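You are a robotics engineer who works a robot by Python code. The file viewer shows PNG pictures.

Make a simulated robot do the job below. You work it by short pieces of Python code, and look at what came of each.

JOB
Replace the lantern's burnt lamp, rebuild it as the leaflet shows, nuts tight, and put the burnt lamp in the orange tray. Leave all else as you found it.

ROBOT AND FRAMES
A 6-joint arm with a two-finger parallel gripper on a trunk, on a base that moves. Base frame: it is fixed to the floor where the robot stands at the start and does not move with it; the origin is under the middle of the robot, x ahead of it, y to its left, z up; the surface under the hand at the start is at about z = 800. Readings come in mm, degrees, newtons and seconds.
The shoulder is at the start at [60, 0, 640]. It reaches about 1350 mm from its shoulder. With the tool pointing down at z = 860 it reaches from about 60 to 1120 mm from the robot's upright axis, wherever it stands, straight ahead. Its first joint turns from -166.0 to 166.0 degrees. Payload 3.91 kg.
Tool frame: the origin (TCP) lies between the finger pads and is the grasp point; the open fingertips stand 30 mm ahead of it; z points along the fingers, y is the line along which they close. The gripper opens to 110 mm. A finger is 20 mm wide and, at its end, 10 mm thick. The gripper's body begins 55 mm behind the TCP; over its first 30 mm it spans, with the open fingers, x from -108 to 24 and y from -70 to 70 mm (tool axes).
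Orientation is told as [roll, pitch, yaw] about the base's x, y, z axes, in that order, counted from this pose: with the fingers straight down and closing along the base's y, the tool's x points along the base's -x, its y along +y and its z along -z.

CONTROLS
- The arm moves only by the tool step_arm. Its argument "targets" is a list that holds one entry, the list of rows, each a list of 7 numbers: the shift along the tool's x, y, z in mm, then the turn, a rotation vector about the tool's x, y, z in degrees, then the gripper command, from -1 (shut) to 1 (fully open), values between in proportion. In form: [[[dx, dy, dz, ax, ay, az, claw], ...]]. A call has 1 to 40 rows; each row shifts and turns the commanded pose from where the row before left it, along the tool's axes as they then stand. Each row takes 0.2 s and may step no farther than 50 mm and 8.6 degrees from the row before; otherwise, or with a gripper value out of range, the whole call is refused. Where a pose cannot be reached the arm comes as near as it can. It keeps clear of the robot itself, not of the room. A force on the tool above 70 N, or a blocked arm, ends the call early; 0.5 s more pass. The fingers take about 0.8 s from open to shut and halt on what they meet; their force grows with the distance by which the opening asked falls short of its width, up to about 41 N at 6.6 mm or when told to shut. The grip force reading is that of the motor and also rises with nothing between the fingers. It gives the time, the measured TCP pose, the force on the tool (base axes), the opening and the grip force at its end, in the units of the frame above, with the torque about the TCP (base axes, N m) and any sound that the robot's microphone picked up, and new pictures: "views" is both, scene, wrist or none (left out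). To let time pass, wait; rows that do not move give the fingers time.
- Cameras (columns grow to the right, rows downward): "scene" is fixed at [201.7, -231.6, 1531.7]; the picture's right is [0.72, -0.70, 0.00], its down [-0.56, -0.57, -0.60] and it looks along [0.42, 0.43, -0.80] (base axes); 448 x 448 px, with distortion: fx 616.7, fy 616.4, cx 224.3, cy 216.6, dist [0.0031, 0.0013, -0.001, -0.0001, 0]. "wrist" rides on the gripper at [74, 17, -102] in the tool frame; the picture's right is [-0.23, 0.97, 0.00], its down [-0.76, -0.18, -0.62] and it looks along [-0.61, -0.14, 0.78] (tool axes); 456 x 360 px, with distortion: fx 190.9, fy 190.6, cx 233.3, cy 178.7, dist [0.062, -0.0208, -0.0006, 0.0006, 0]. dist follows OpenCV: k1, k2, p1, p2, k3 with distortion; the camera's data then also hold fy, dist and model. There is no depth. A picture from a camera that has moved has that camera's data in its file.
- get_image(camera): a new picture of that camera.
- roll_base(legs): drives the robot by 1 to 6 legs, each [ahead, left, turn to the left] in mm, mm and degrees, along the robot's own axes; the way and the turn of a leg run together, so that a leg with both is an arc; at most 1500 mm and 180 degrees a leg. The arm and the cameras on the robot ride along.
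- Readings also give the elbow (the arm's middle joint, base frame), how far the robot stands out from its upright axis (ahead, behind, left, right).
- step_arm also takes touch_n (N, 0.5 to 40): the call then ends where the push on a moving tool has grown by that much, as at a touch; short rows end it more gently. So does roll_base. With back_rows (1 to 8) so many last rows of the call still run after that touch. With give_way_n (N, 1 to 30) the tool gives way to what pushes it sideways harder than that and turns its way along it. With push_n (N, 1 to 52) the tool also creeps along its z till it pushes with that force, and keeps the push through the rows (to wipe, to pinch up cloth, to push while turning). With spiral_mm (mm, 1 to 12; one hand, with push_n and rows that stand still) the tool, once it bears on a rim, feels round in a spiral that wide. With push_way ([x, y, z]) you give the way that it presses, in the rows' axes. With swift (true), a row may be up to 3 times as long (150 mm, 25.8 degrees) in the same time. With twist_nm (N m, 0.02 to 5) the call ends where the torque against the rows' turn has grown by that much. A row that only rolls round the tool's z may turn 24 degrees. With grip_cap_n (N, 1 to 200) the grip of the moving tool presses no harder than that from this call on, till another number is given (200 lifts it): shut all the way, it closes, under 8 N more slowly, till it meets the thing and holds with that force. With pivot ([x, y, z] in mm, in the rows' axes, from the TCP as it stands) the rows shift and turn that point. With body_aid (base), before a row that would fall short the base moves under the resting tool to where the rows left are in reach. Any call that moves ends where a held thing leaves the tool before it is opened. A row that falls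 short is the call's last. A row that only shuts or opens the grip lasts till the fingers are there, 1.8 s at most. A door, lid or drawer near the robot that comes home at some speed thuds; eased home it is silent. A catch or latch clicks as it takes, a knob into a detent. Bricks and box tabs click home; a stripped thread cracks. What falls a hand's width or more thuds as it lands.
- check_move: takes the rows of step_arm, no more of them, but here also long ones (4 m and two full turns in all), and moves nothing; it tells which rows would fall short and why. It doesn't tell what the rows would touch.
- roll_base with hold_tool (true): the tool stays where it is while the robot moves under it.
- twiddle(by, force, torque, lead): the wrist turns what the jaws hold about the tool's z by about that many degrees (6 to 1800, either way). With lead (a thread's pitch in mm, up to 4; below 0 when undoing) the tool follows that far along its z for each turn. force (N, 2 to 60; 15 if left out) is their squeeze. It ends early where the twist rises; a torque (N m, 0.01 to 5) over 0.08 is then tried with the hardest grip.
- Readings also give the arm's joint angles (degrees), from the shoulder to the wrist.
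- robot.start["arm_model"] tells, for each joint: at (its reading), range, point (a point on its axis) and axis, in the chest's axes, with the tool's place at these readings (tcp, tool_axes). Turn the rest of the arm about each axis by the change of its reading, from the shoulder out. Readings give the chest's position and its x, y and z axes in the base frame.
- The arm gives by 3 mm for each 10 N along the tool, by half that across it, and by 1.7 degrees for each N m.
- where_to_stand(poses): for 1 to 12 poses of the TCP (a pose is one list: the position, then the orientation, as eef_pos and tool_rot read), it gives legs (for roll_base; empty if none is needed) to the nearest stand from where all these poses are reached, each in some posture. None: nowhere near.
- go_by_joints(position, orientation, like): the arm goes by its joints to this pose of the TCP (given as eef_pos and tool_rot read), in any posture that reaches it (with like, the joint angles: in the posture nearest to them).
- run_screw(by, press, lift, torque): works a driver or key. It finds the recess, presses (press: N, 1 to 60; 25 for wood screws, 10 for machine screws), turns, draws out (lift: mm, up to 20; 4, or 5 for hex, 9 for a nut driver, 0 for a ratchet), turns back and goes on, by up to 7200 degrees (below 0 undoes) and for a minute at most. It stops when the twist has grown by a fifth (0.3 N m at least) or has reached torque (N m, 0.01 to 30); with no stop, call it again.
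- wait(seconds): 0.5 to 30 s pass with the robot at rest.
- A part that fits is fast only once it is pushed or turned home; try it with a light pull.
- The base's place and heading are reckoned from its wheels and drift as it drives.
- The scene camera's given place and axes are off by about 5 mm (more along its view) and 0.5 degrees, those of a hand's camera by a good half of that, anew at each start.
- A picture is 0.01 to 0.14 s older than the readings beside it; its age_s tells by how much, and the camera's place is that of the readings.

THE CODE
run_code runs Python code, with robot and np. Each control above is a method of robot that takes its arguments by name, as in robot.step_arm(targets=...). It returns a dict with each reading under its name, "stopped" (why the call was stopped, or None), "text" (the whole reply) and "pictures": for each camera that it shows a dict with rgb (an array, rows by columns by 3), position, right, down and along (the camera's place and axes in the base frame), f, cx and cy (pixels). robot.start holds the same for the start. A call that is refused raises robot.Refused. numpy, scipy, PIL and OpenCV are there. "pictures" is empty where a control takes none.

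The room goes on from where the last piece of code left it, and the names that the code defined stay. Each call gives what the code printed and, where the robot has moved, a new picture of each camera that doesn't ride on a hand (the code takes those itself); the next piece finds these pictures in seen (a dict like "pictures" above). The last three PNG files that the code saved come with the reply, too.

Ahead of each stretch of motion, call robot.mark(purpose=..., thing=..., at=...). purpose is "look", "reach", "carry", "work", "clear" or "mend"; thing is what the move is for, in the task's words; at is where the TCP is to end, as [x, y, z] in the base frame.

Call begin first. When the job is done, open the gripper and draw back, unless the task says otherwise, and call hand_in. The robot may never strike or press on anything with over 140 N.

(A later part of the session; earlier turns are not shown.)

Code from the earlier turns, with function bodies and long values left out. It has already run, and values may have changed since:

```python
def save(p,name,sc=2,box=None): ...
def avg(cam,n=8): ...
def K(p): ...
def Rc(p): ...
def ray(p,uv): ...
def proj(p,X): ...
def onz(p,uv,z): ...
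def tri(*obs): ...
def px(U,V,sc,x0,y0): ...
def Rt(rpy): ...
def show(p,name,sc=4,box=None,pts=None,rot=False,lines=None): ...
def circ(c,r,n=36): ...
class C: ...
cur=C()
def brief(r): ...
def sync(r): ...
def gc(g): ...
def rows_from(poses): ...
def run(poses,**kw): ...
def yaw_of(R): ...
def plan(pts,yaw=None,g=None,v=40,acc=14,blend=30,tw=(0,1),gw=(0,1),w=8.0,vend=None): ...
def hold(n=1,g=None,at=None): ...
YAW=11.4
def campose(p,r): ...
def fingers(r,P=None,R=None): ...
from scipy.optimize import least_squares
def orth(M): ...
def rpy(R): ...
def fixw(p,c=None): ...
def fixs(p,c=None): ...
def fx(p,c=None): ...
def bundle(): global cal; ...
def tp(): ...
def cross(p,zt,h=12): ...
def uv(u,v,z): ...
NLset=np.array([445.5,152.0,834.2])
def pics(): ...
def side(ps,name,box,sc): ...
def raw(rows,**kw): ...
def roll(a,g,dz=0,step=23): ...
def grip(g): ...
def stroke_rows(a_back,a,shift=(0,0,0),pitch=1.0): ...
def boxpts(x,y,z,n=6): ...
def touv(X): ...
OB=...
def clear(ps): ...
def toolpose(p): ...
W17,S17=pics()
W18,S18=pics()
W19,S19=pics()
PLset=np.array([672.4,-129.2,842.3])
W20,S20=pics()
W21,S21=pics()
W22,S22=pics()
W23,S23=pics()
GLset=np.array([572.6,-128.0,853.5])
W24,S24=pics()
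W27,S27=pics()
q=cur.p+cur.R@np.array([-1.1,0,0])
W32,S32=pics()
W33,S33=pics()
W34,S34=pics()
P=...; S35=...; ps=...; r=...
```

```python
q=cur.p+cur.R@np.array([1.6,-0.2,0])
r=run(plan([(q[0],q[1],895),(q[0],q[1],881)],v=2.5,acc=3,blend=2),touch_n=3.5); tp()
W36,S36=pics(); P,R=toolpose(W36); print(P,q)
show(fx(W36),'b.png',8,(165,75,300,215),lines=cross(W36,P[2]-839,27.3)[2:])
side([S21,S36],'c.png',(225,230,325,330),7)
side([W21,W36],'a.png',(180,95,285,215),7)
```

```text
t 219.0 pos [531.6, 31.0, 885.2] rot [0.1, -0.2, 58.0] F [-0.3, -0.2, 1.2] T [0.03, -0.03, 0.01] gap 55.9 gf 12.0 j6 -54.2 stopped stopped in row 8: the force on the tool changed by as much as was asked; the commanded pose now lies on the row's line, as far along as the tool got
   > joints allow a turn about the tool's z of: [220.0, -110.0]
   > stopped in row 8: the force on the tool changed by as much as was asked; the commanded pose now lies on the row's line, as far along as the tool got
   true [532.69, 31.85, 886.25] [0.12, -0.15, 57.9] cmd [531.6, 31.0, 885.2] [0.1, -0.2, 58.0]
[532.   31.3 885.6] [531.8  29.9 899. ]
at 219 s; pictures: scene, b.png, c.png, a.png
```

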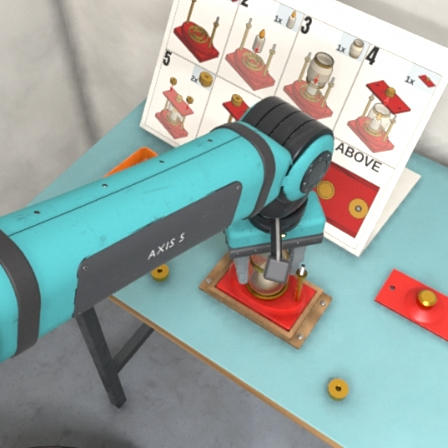

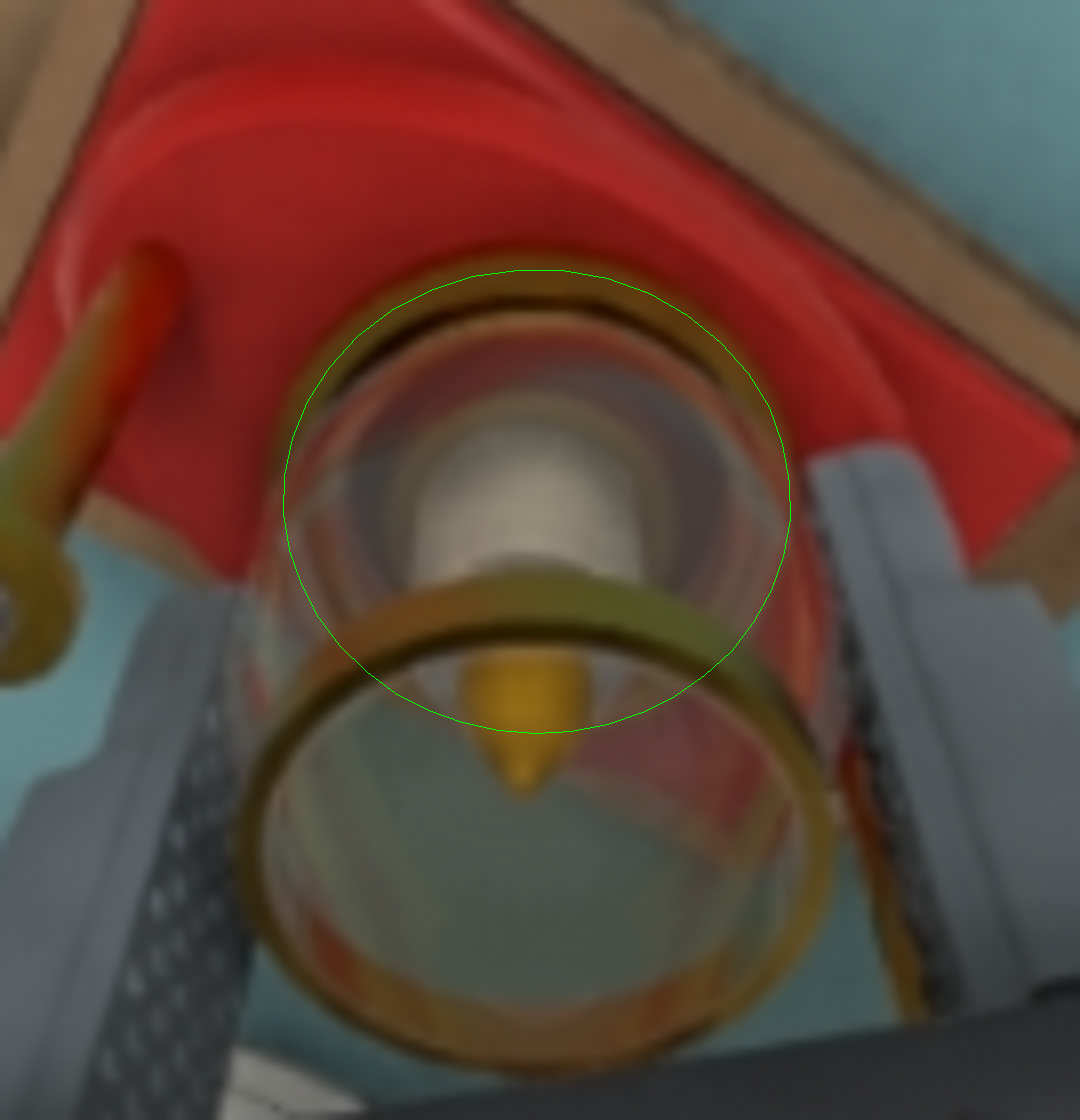

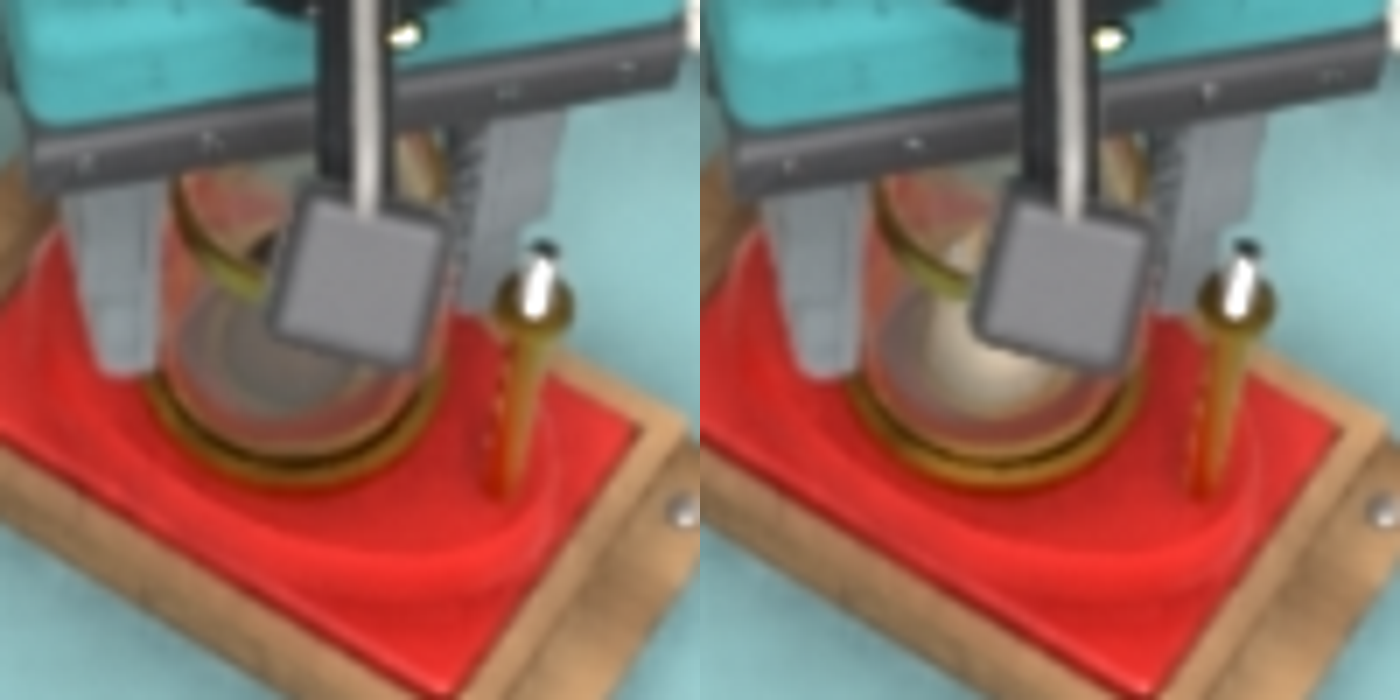

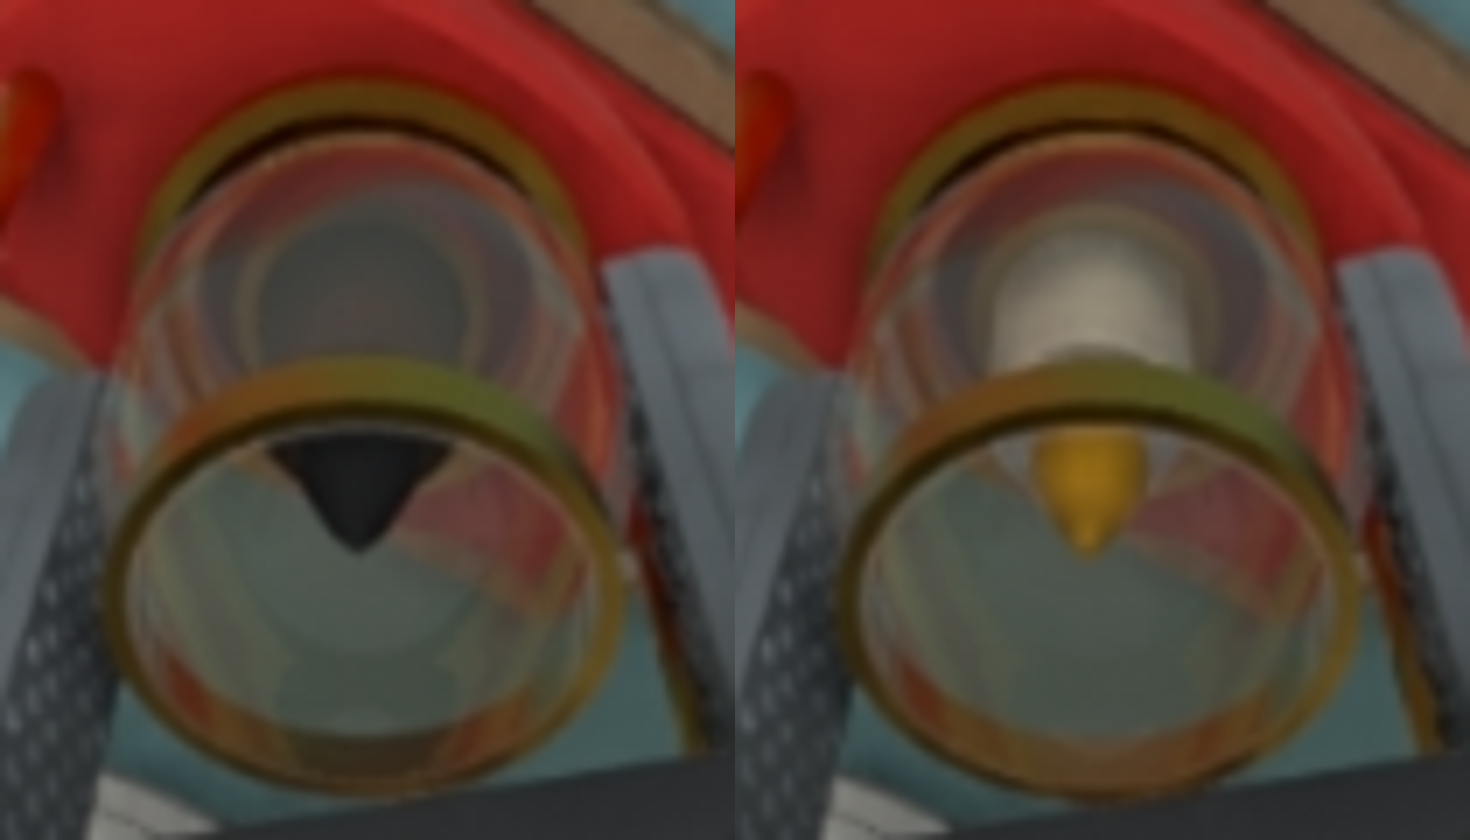

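```python
cur.p=np.array([531.9,30.6,885.6]); cur.R=Rt([0.03,-0.03,57.93])
robot.mark(purpose='clear',thing='glass',at=[532,31,960])
r=run(hold(1,g=70))
robot.mark(purpose='reach',thing='top plate',at=PLset.tolist())
ps=plan([(532.2,31.2,980),(PLset[0],PLset[1],972),PLset+[0,0,0.2]],yaw=YAW,g=36,gw=(.3,.7),tw=(.22,.68),blend=[28,50],v=38,acc=11,vend=6)
print([ (touv(q[None])[0].round().tolist(),round(g),round(yaw_of(Q))) for q,Q,g in ps])
assert clear(ps)>11
r=run(ps); tp()
W37,S37=pics()
d={'rgb':128+2*(W37['rgb']-W19['rgb'])}; show(d,'a.png',7,(130,85,335,225))
show(fx(W37),'b.png',7,(130,85,335,225))
```

```text
t 219.6 pos [531.2, 32.7, 885.4] rot [0.1, -0.2, 58.0] F [-0.2, 0.6, 0.6] T [0.0, -0.01, -0.03] gap 69.8 gf 0.0 j6 -54.1 stopped None
   > mean force: [0.22, 0.19, 0.49]
   > joints allow a turn about the tool's z of: [220.0, -110.0]
[([-1.0, -1.0, 892.0], 70, 58), ([-1.0, -1.0, 909.0], 70, 58), ([-1.0, -1.0, 937.0], 70, 58), ([1.0, -4.0, 968.0], 70, 58), ([15.0, -27.0, 979.0], 70, 52), ([30.0, -54.0, 978.0], 65, 44), ([46.0, -81.0, 977.0], 59, 37), ([61.0, -108.0, 975.0], 52, 29), ([77.0, -135.0, 974.0], 46, 21), ([92.0, -162.0, 969.0], 39, 13), ([103.0, -181.0, 949.0], 36, 11), ([105.0, -186.0, 918.0], 36, 11), ([105.0, -186.0, 891.0], 36, 11), ([105.0, -186.0, 870.0], 36, 11), ([105.0, -186.0, 855.0], 36, 11), ([105.0, -186.0, 846.0], 36, 11), ([105.0, -186.0, 842.0], 36, 11)]
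rows 17 clear {'lantern': 26, 'tray': 131, 'leaflet': 51}
t 223.6 pos [672.6, -127.7, 841.4] rot [0.2, 0.2, 11.4] F [-0.4, -0.1, 0.3] T [-0.02, -0.01, 0.04] gap 35.8 gf 0.0 j6 -23.2 stopped None
   > joints allow a turn about the tool's z of: [190.0, -150.0]
   true [672.34, -129.0, 842.31] [0.1, 0.2, 11.37] cmd [672.4, -129.2, 842.5] [0.0, 0.0, 11.4]
at 224 s; pictures: scene, a.png, b.png
```

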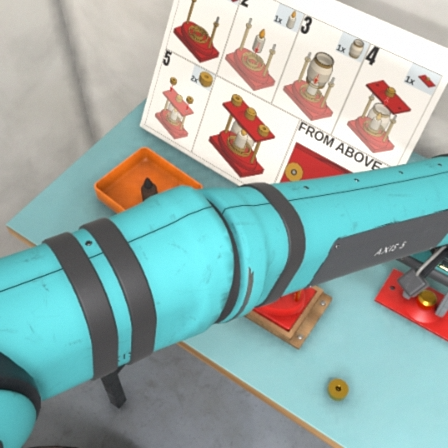

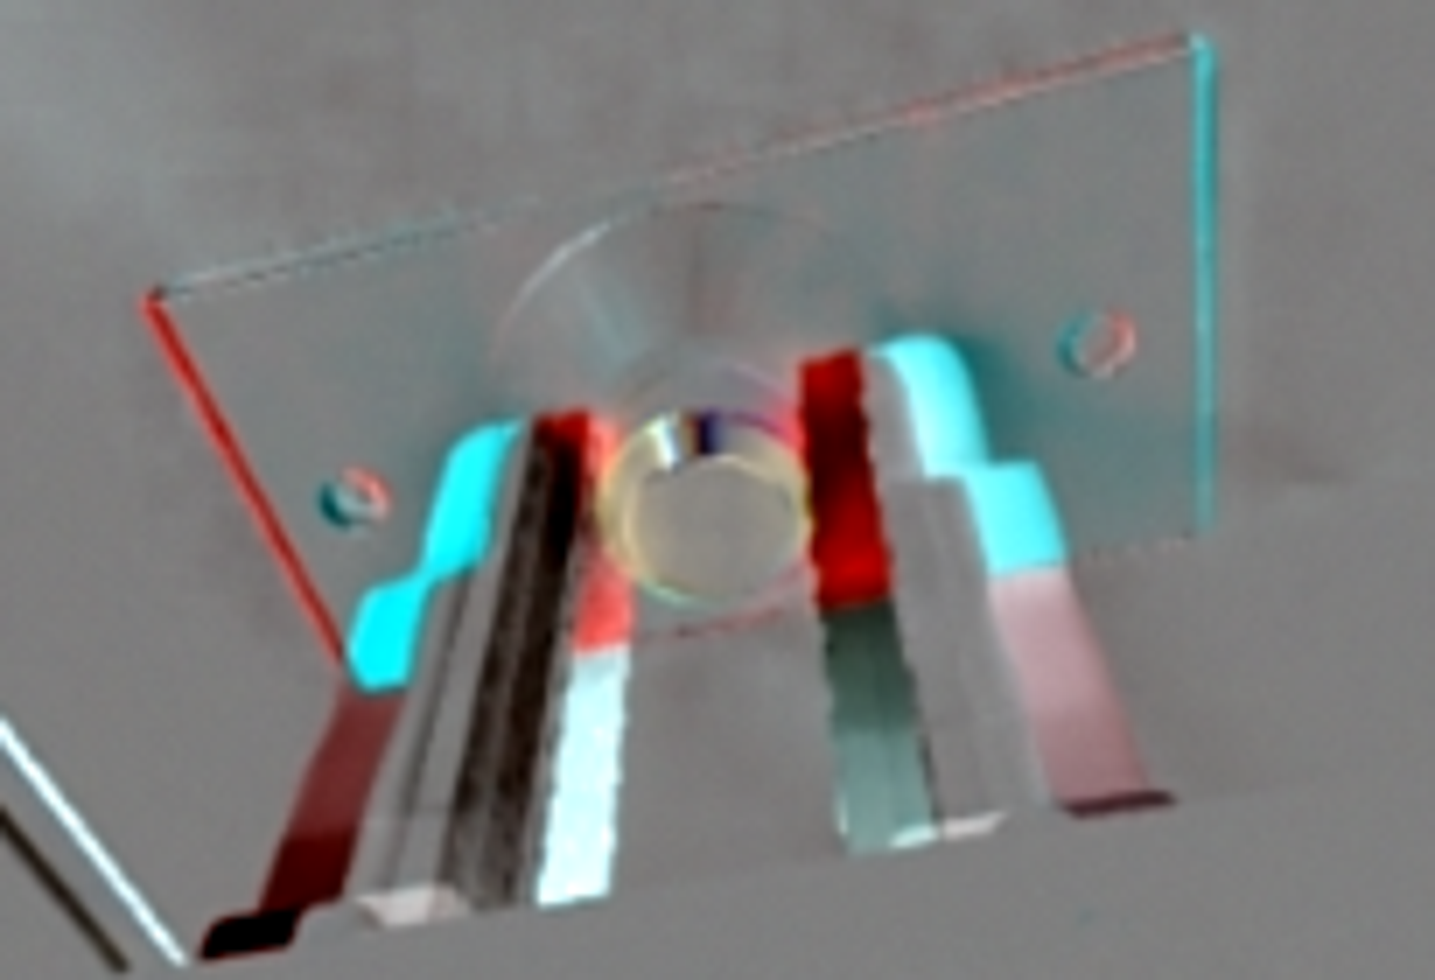

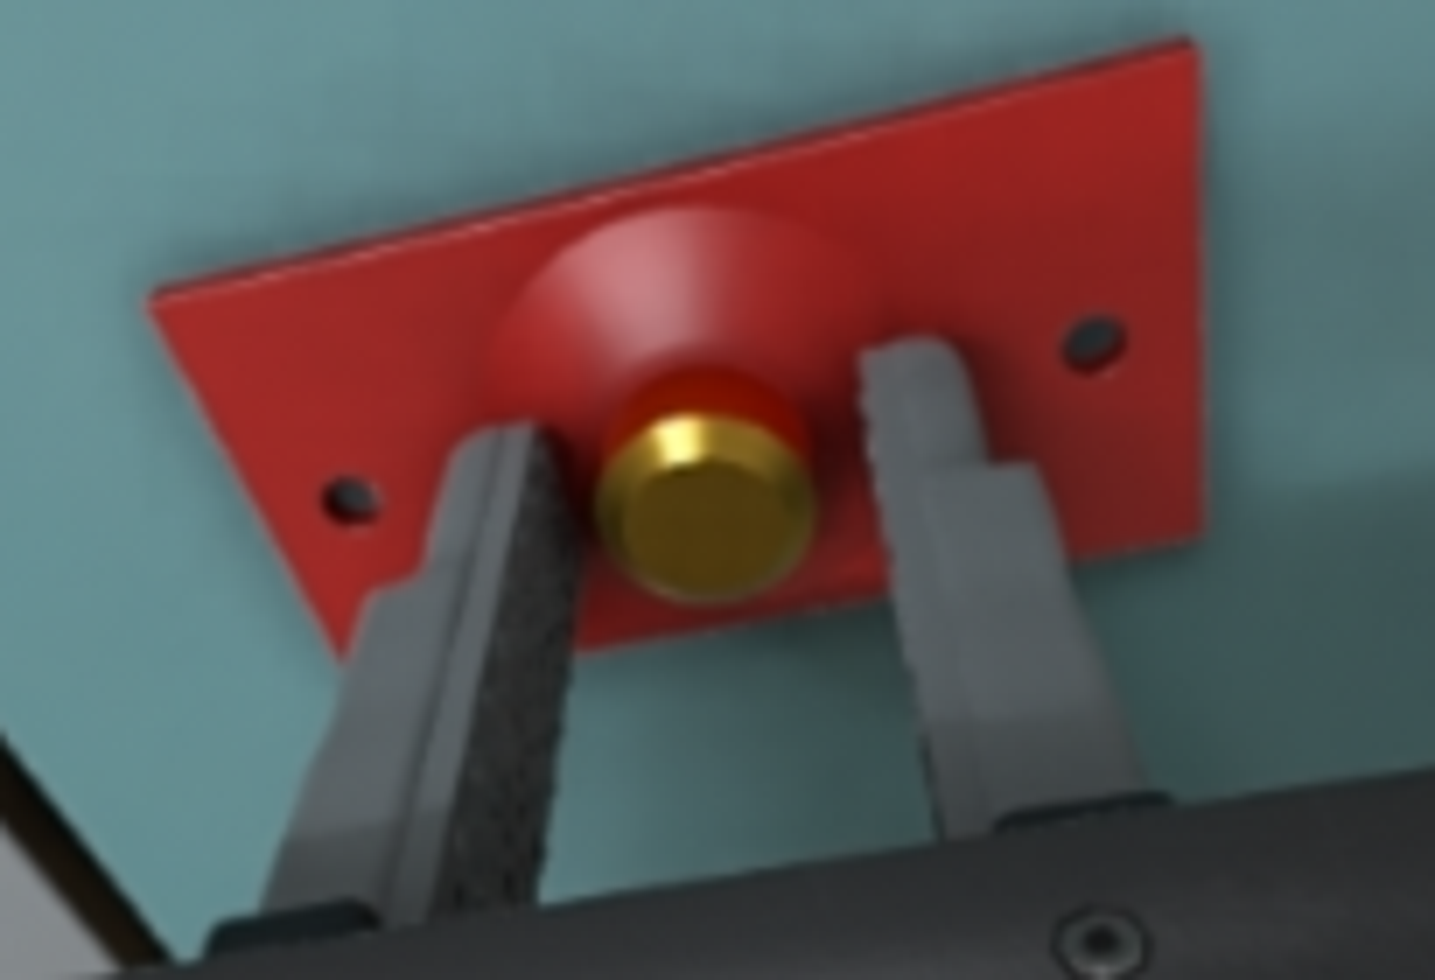

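```python
q=cur.p+cur.R@np.array([0,-0.6,0])
r=run([(q,cur.R,28)]+[(q,cur.R,0)]*2,grip_cap_n=30)
if 20<r['finger_gap']<26:
    robot.mark(purpose='carry',thing='top plate',at=[532.5,31.4,941])
    ps=plan([(q[0],q[1],980),(532.5,31.4,988),(532.5,31.4,961)],blend=[50,20],v=36,acc=9,vend=6)
    print([ touv(q[None])[0].round().tolist() for q,Q,g in ps])
    assert clear(ps)>12
    r=run(ps); tp()
    W38,S38=pics(); P,R=toolpose(W38); print(P)
    d={'rgb':128+2*(W38['rgb']-W18['rgb'])}; show(d,'a.png',6,(130,35,335,225))
    d={'rgb':128+2*(S38['rgb']-S18['rgb'])}; show(d,'b.png',7,(190,190,345,345))
    show(S38,'c.png',7,(190,190,345,345))
```

```text
t 224.9 pos [673.5, -128.0, 842.0] rot [-0.2, 0.2, 11.3] F [0.1, -0.3, 1.0] T [-0.07, -0.05, -0.03] gap 22.6 gf 25.2 j6 -23.1 stopped None
   > mean force: [-0.56, -0.2, 1.98]
   > joints allow a turn about the tool's z of: [190.0, -150.0]
[[105.0, -186.0, 848.0], [105.0, -186.0, 861.0], [105.0, -186.0, 884.0], [105.0, -186.0, 915.0], [104.0, -184.0, 949.0], [94.0, -166.0, 976.0], [77.0, -137.0, 982.0], [60.0, -107.0, 983.0], [43.0, -77.0, 985.0], [27.0, -49.0, 986.0], [14.0, -26.0, 987.0], [4.0, -8.0, 985.0], [0.0, -1.0, 974.0], [-0.0, -1.0, 964.0], [-0.0, -1.0, 961.0]]
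rows 15 clear {'lantern': 94, 'tray': 204, 'leaflet': 53}
t 228.3 pos [531.4, 32.7, 960.4] rot [-0.1, 0.3, 11.4] F [-0.7, -0.7, -1.2] T [0.01, 0.0, -0.02] gap 22.6 gf 24.7 j6 -7.4 stopped None
   > joints allow a turn about the tool's z of: [180.0, -160.0]
   true [531.43, 31.43, 960.56] [-0.15, 0.14, 11.34] cmd [532.5, 31.4, 961.0] [0.0, 0.0, 11.4]
[531.4  32.2 960.5]
at 228 s; pictures: scene, a.png, b.png, c.png
```

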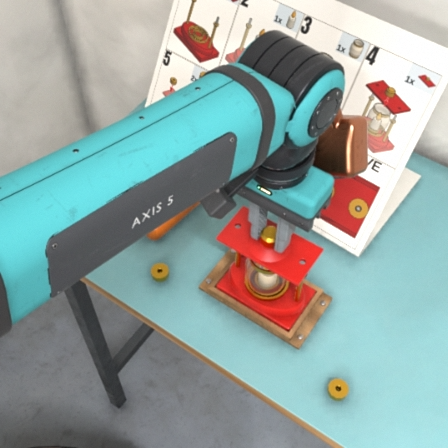

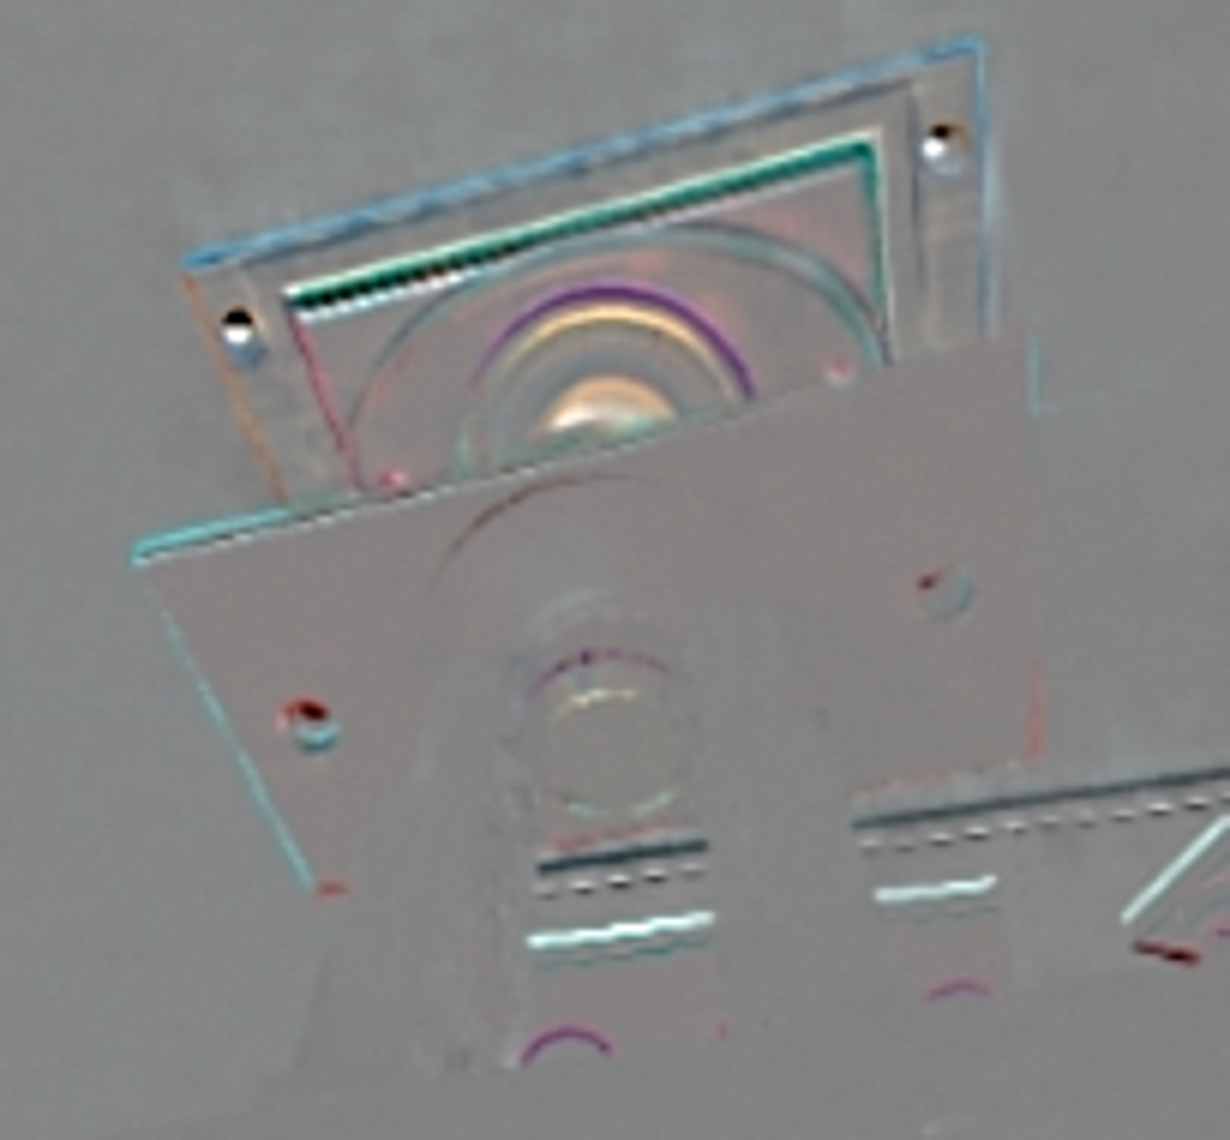

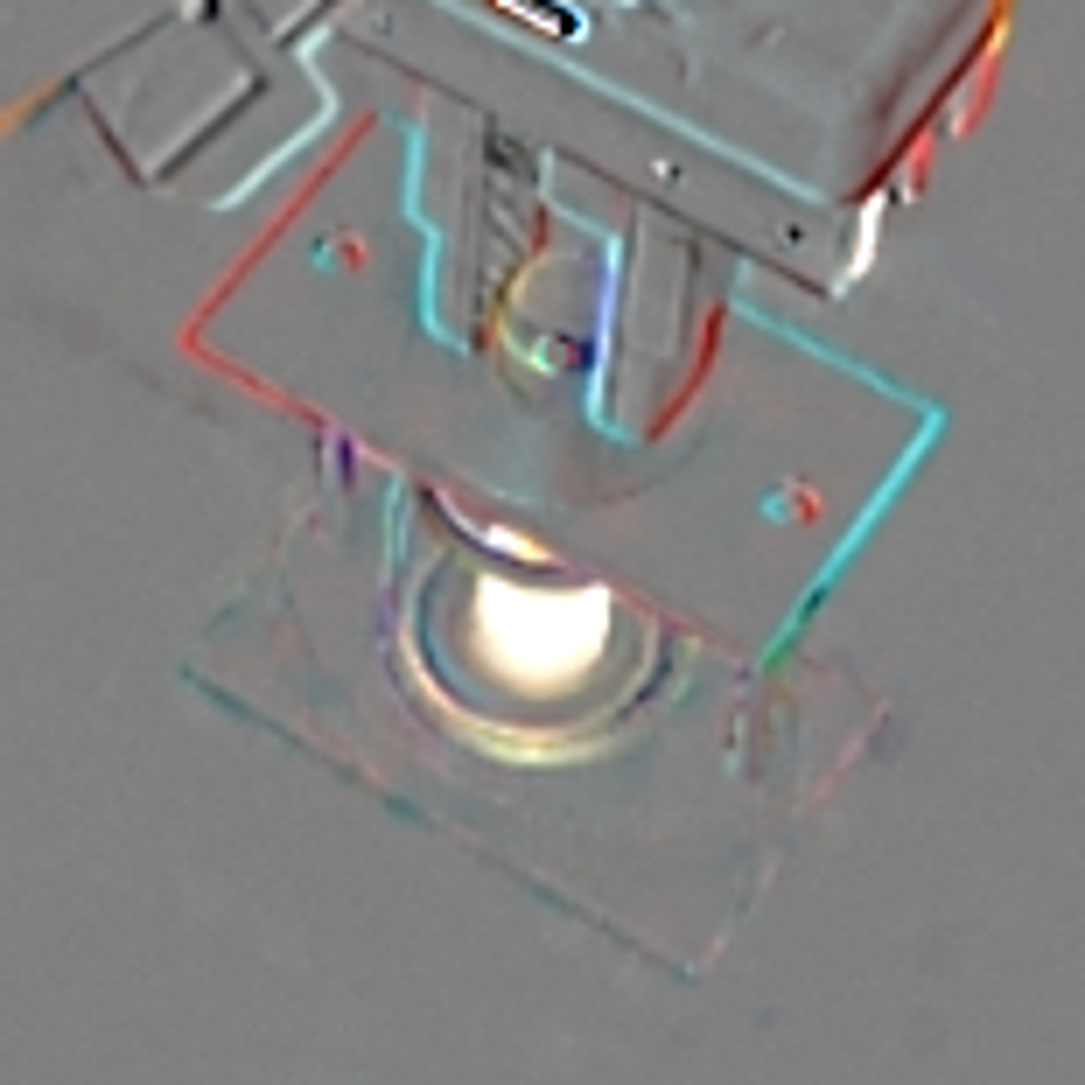

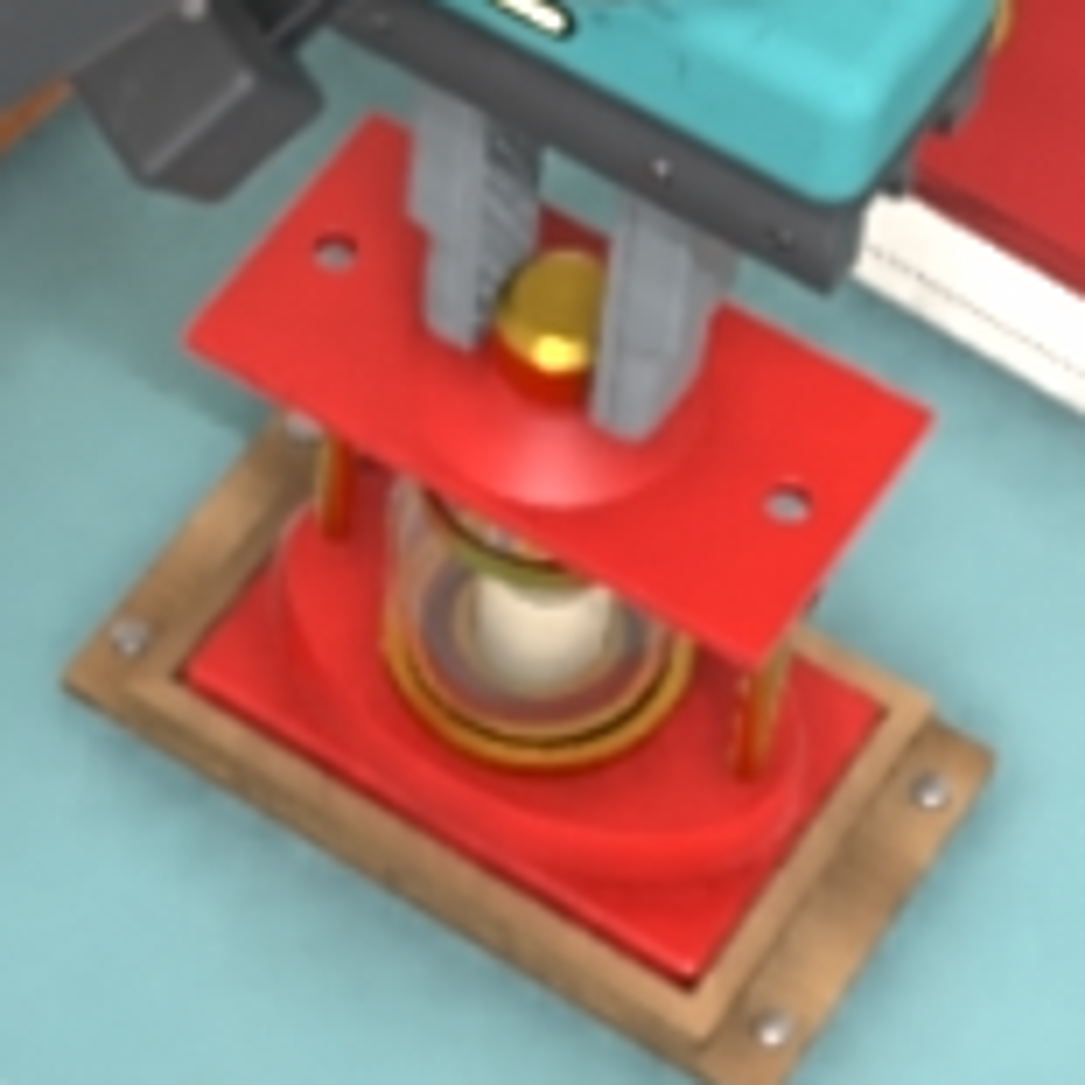

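```python
def shift(A,B,c,h=7,ch=None):
    """shift of patch round c from picture A to picture B (px)"""
    from scipy.ndimage import map_coordinates as mc
    a=A['rgb'];b=B['rgb']; yy,xx=np.mgrid[-h:h+1,-h:h+1]; xx=xx+c[0];yy=yy+c[1]
    pa=np.stack([mc(a[...,k],[yy,xx],order=3) for k in range(3)])
    def f(d):
        pb=np.stack([mc(b[...,k],[yy+d[1],xx+d[0]],order=3) for k in range(3)]); return (pb*d[2]-pa).ravel()
    return least_squares(f,[0.01,0.01,1],diff_step=None,x_scale=1,loss='soft_l1',f_scale=8).x[:2]
def holec(p,c,h=5):
    x,y=int(round(c[0])),int(round(c[1])); a=p['rgb'][y-h:y+h+1,x-h:x+h+1]; red=a[...,0]-a[...,1]
    bg=np.median(np.r_[red[0],red[-1],red[:,0],red[:,-1]]); w=np.clip((bg-red)/bg-.12,0,.6); yy,xx=np.mgrid[-h:h+1,-h:h+1]
    return np.array([x+(w*xx).sum()/w.sum(),y+(w*yy).sum()/w.sum()])
np.set_printoptions(precision=2)
def pair(a,b): return a,b,(a+b)/2,round(np.linalg.norm((a-b)[:2]),2),round(np.degrees(np.arctan2(a[0]-b[0],b[1]-a[1])),2)
for S,z in((S18,922.8),(S38,921.6)):
    print('holes',*pair(onz(fx(S),holec(S,px(790,501,7,190,190)),z),onz(fx(S),holec(S,px(337,250,7,190,190)),z)))
cR=px(781,581,7,190,190);cL=px(342,336,7,190,190)
for n,S in(('20',S20),('21',S21),('24',S24),('27',S27),('32',S32),('35',S35),('36',S36)): print(n,'R',shift(S27,S,cR,6),'L',shift(S27,S,cL,5) if n in('24','27') else '')
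print('collars S27',*pair(onz(fx(S27),cR,899),onz(fx(S27),cL,899)))
for n,S in(('17',S17),('18',S18),('38',S38)): print(n,'post feet',shift(S27,S,px(745,765,7,190,190),4),shift(S27,S,px(335,530,7,190,190),4),'corners',shift(S27,S,px(690,970,7,190,190),2),shift(S27,S,px(195,675,7,190,190),2))
for W in (W18,W38):
    P,R=toolpose(W); a=onz(fx(W),holec(W,px(411,567,8,130,85),7),P[2]-39.2);b=onz(fx(W),holec(W,px(1257,391,8,130,85),7),P[2]-39.2)
    print('wrist holes',*pair(a,b),R.T@(a-P),R.T@(b-P))
print(shift(W18,W38,(231,84),8),shift(W18,W38,(182,86),4),shift(W18,W38,(273,62),4))
show(fx(S27),'a.png',12,(220,215,320,315),lines=[circ(onz(fx(S27),c,899),6.5) for c in(cR,cL)]+[circ(onz(fx(S27),c,899)+[0,0,15],2.5) for c in(cR,cL)])
```

```text
holes [540.69 -13.03 922.8 ] [522.58  76.51 922.8 ] [531.63  31.74 922.8 ] 91.35 11.44
holes [540.56 -11.91 921.6 ] [522.19  77.76 921.6 ] [531.37  32.92 921.6 ] 91.53 11.58
20 R [-0.24  0.  ] L 
21 R [-0.22  0.04] L 
24 R [-0.23  0.03] L [-0.49  0.48]
27 R [-0. -0.] L [-0. -0.]
32 R [ 0.1  -0.01] L 
35 R [0.06 0.  ] L 
36 R [ 0.05 -0.01] L 
collars S27 [540.67 -13.41 899.  ] [522.25  75.32 899.  ] [531.46  30.96 899.  ] 90.62 11.73
17 post feet [-0.59  0.4 ] [-0.24  0.36] corners [-0.1   0.11] [-0.23  0.1 ]
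18 post feet [-0.5   0.14] [0.04 0.1 ] corners [-0.07  0.05] [-0.16  0.12]
38 post feet [-0.07  0.08] [ 0.18 -0.02] corners [0.   0.01] [ 0.02 -0.01]
wrist holes [542.1  -12.94 922.76] [523.94  75.72 922.76] [533.02  31.39 922.76] 90.49 11.58 [ -0.13 -45.45  39.14] [-0.12 45.05 39.26]
wrist holes [541.07 -12.33 921.27] [522.53  76.4  921.27] [531.8   32.03 921.27] 90.64 11.8 [ -0.84 -45.47  39.3 ] [-0.15 45.17 39.1 ]
[-0.78  1.11] [-0.15  1.54] [-0.6   1.59]
at 228 s; pictures: a.png
```

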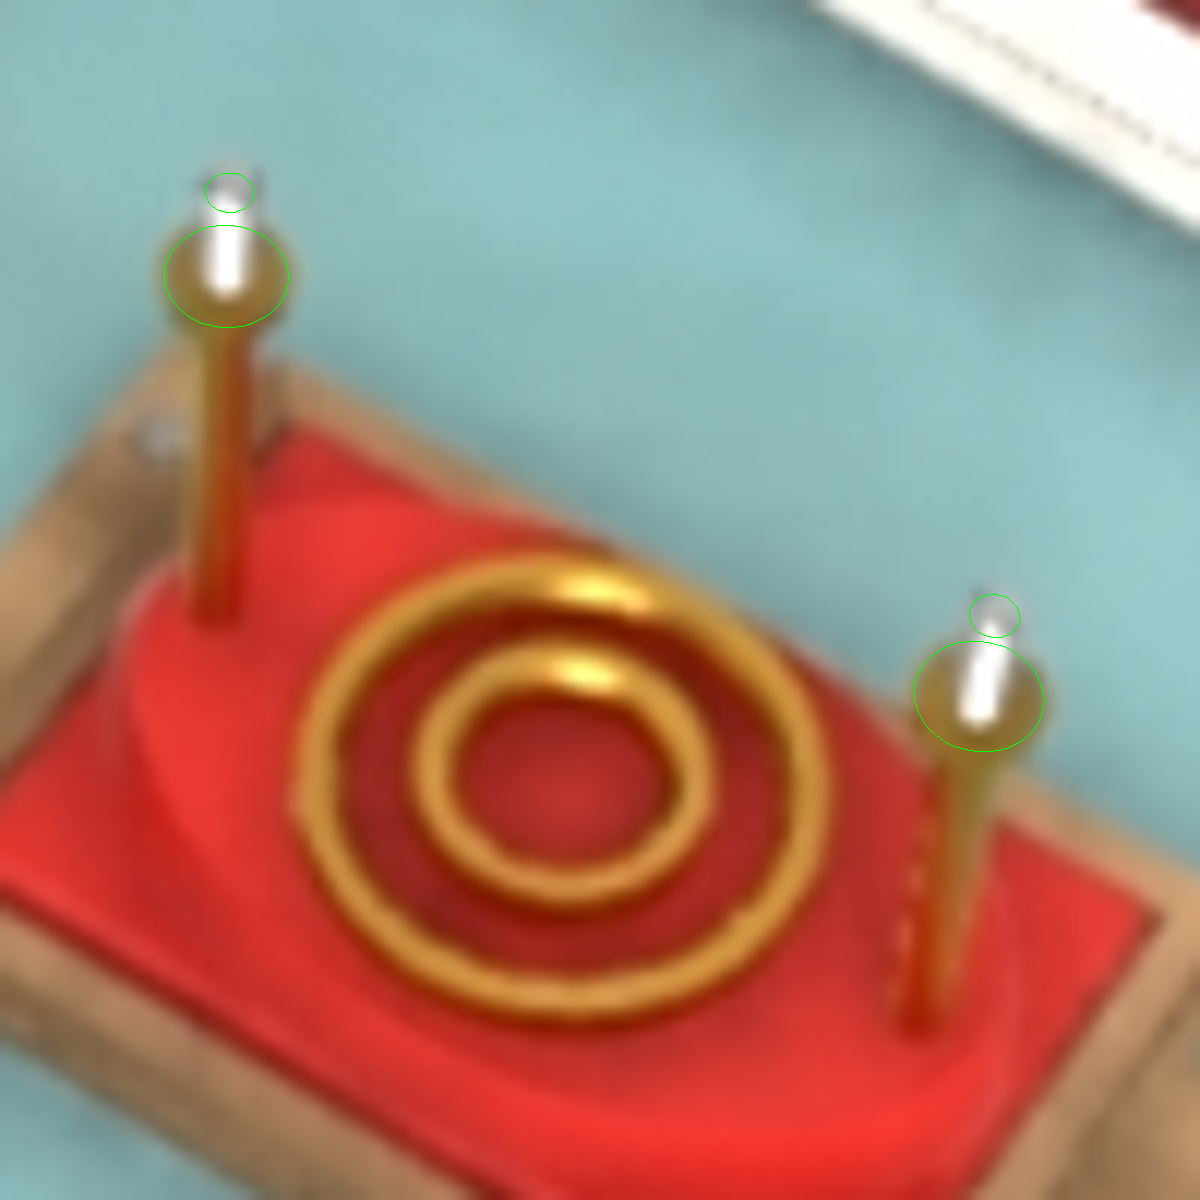

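```python
q=cur.p+np.array([0.3,-0.7,0])
r=run(plan([(q[0],q[1],958),(q[0],q[1],935)],v=2.5,acc=2,blend=1),touch_n=3); tp()
W39,S39=pics(); P,R=toolpose(W39); print(P,q)
show(W39,'a.png',7,(130,75,335,225))
show(S39,'c.png',7,(190,190,345,345))
```

```text
t 230.9 pos [532.6, 29.4, 939.5] rot [-0.1, 0.3, 11.4] F [0.1, -0.3, 0.6] T [0.01, 0.0, -0.01] gap 22.6 gf 24.5 j6 -7.5 stopped stopped in row 10: the force on the tool changed by as much as was asked; the commanded pose now lies on the row's line, as far along as the tool got
   > joints allow a turn about the tool's z of: [180.0, -160.0]
   > stopped in row 10: the force on the tool changed by as much as was asked; the commanded pose now lies on the row's line, as far along as the tool got
   true [533.17, 30.5, 940.28] [-0.09, 0.11, 11.37] cmd [532.6, 29.4, 939.5] [-0.1, 0.3, 11.4]
[532.83  29.84 939.81] [532.8  30.7 961. ]
at 231 s; pictures: scene, a.png, c.png
```

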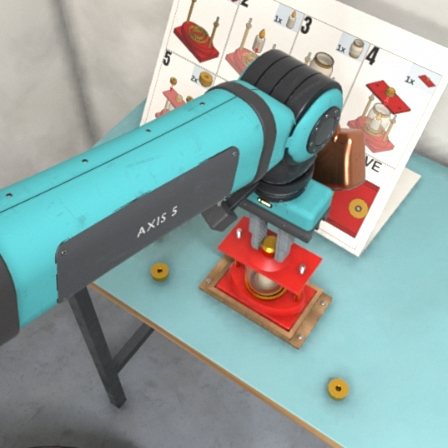

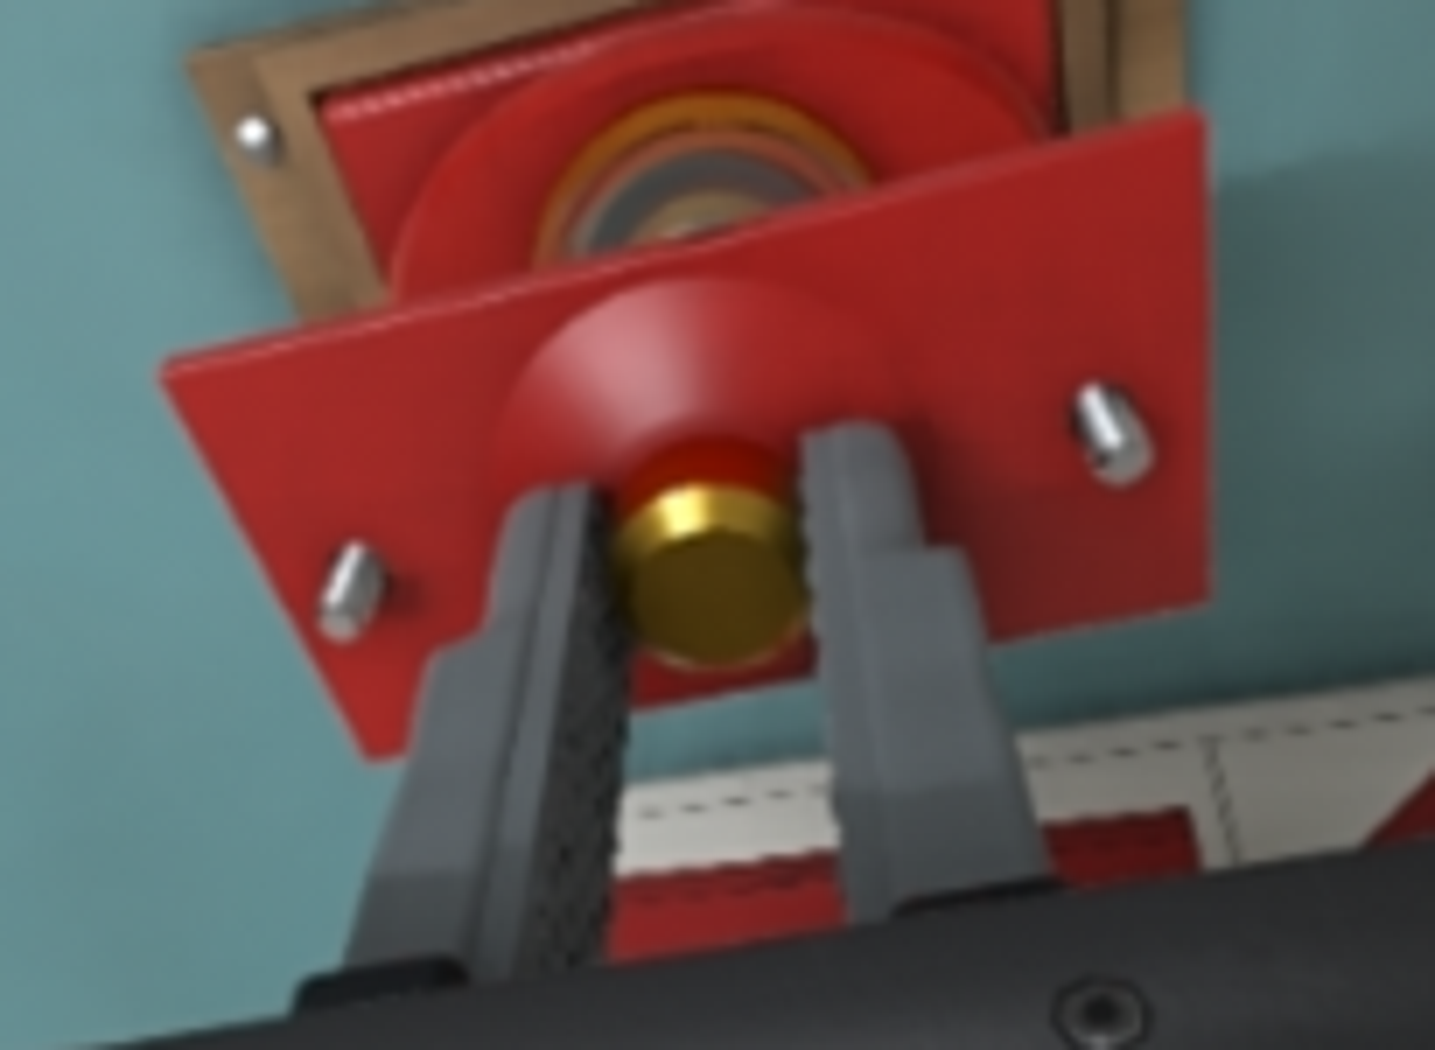

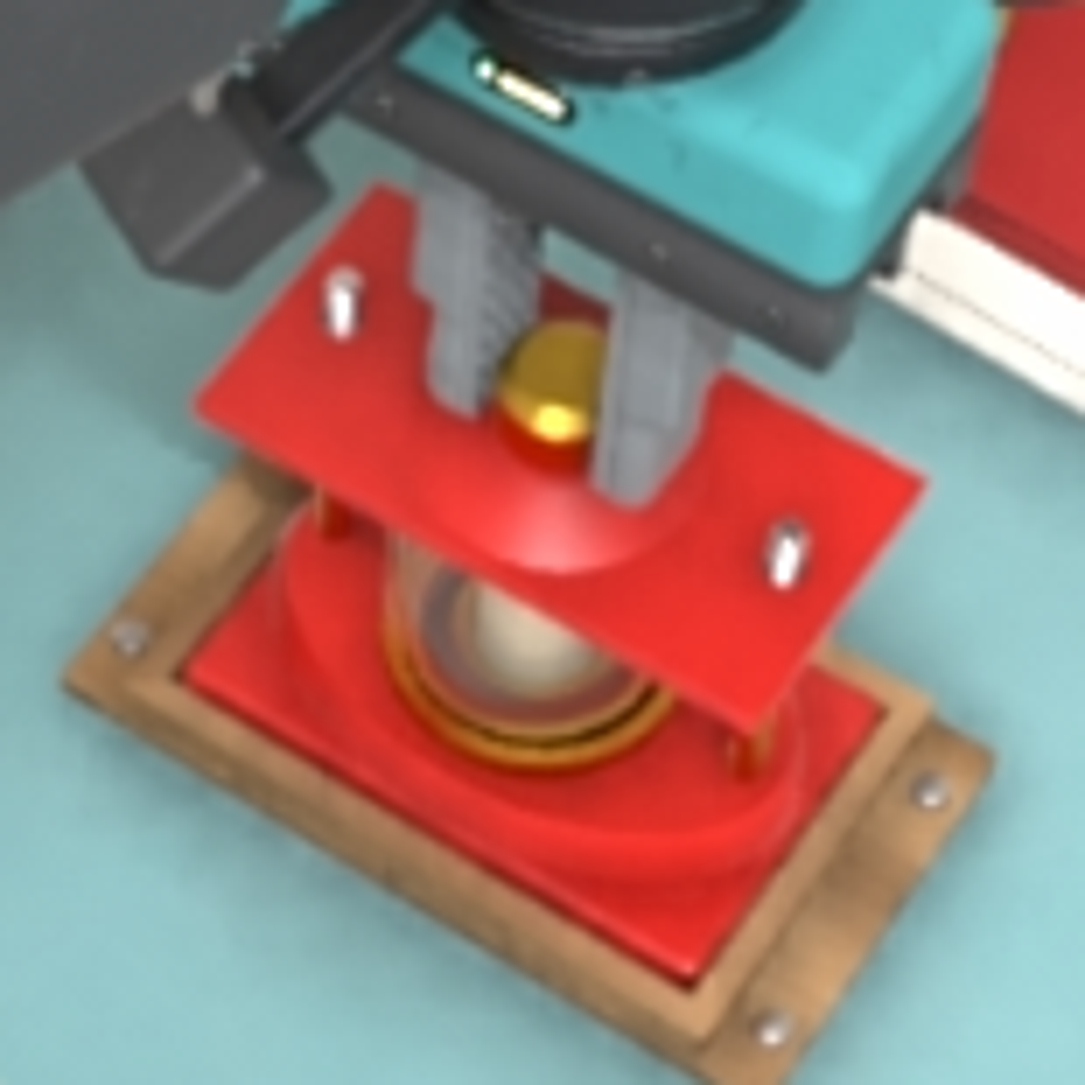

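```python
W39['P']=np.array([532.7,30.7,940.0]); W39['R']=Rt([-0.08,0.17,11.39]); w=fx(W39)
REF={'sR':onz(w,px(341,619,7,130,75),914.5),'sL':onz(w,px(1128,463,7,130,75),914.5),
 'NR':onz(w,px(158,375,7,130,75),901),'NL':onz(w,px(1207,112,7,130,75),901),'FR':onz(w,px(368,768,7,130,75),901),'FL':onz(w,px(1212,602,7,130,75),901),'knob':onz(w,px(717,596,7,130,75),922.5)}
print(REF); print(pair(REF['sR'],REF['sL']))
print('nutL scene',onz(fx(S39),(160,270.5),814),'nutR scene',onz(fx(S39),(338.7,388.3),814))
cur.p=np.array([532.8,30.6,939.9]); cur.R=Rt([-0.03,0.06,11.4])
robot.mark(purpose='clear',thing='top plate',at=[532.8,30.6,975])
r=run(hold(1,g=36))
OB['lantern']=((-31,31),(-59,59),(800,925))
robot.mark(purpose='reach',thing='left nut',at=NLset.tolist())
NLg=np.array([446.0,152.0,834.8])
ps=plan([(532.8,30.6,982),(NLg[0],NLg[1],968),NLg],yaw=86,tw=(.12,.85),blend=[18,45],v=36,acc=10,vend=6)
print([ (touv(q[None])[0].round().tolist(),round(g),round(yaw_of(Q))) for q,Q,g in ps])
assert clear(ps)>10
r=run(ps); tp()
W40,S40=pics()
show(fx(W40),'a.png',8,(170,115,300,225),lines=cross(W40,20.5))
show(S40,'c.png',7,(190,190,345,345))
```

```text
{'sR': array([540.82, -12.83, 914.5 ]), 'sL': array([523.37,  74.89, 914.5 ]), 'NR': array([516.75, -31.06, 901.  ]), 'NL': array([492.57,  80.47, 901.  ]), 'FR': array([574.75, -19.21, 901.  ]), 'FL': array([550.32,  92.77, 901.  ]), 'knob': array([533.59,  30.98, 922.5 ])}
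(array([540.82, -12.83, 914.5 ]), array([523.37,  74.89, 914.5 ]), array([532.09,  31.03, 914.5 ]), np.float64(89.44), np.float64(11.25))
nutL scene [449.19 151.38 814.  ] nutR scene [ 496.8  -125.04  814.  ]
t 231.4 pos [531.9, 32.0, 940.1] rot [-0.1, 0.3, 11.4] F [0.0, 0.3, -1.0] T [-0.01, -0.03, -0.01] gap 35.9 gf 0.1 j6 -7.4 stopped None
   > mean force: [0.16, -0.13, 0.08]
   > joints allow a turn about the tool's z of: [180.0, -160.0]
[([0.0, -1.0, 946.0], 36, 11), ([0.0, -1.0, 961.0], 36, 11), ([-4.0, 8.0, 980.0], 36, 14), ([-14.0, 29.0, 979.0], 36, 22), ([-23.0, 50.0, 977.0], 36, 30), ([-32.0, 71.0, 975.0], 36, 38), ([-42.0, 92.0, 972.0], 36, 46), ([-51.0, 112.0, 967.0], 36, 53), ([-58.0, 128.0, 952.0], 36, 61), ([-61.0, 134.0, 930.0], 36, 69), ([-61.0, 135.0, 907.0], 36, 77), ([-61.0, 135.0, 884.0], 36, 85), ([-61.0, 135.0, 863.0], 36, 86), ([-61.0, 135.0, 848.0], 36, 86), ([-61.0, 135.0, 838.0], 36, 86), ([-61.0, 135.0, 835.0], 36, 86)]
rows 16 clear {'lantern': 34, 'tray': 55, 'leaflet': 102}
t 235.1 pos [444.3, 153.6, 836.3] rot [-0.1, 0.0, 86.0] F [1.0, 0.0, 0.4] T [-0.01, -0.02, 0.04] gap 35.9 gf 0.0 j6 -64.2 stopped None
   > joints allow a turn about the tool's z of: [230.0, -100.0]
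   true [445.36, 154.0, 835.71] [-0.01, -0.09, 86.04] cmd [446.0, 152.0, 834.8] [0.0, 0.0, 86.0]
at 235 s; pictures: scene, a.png, c.png
```

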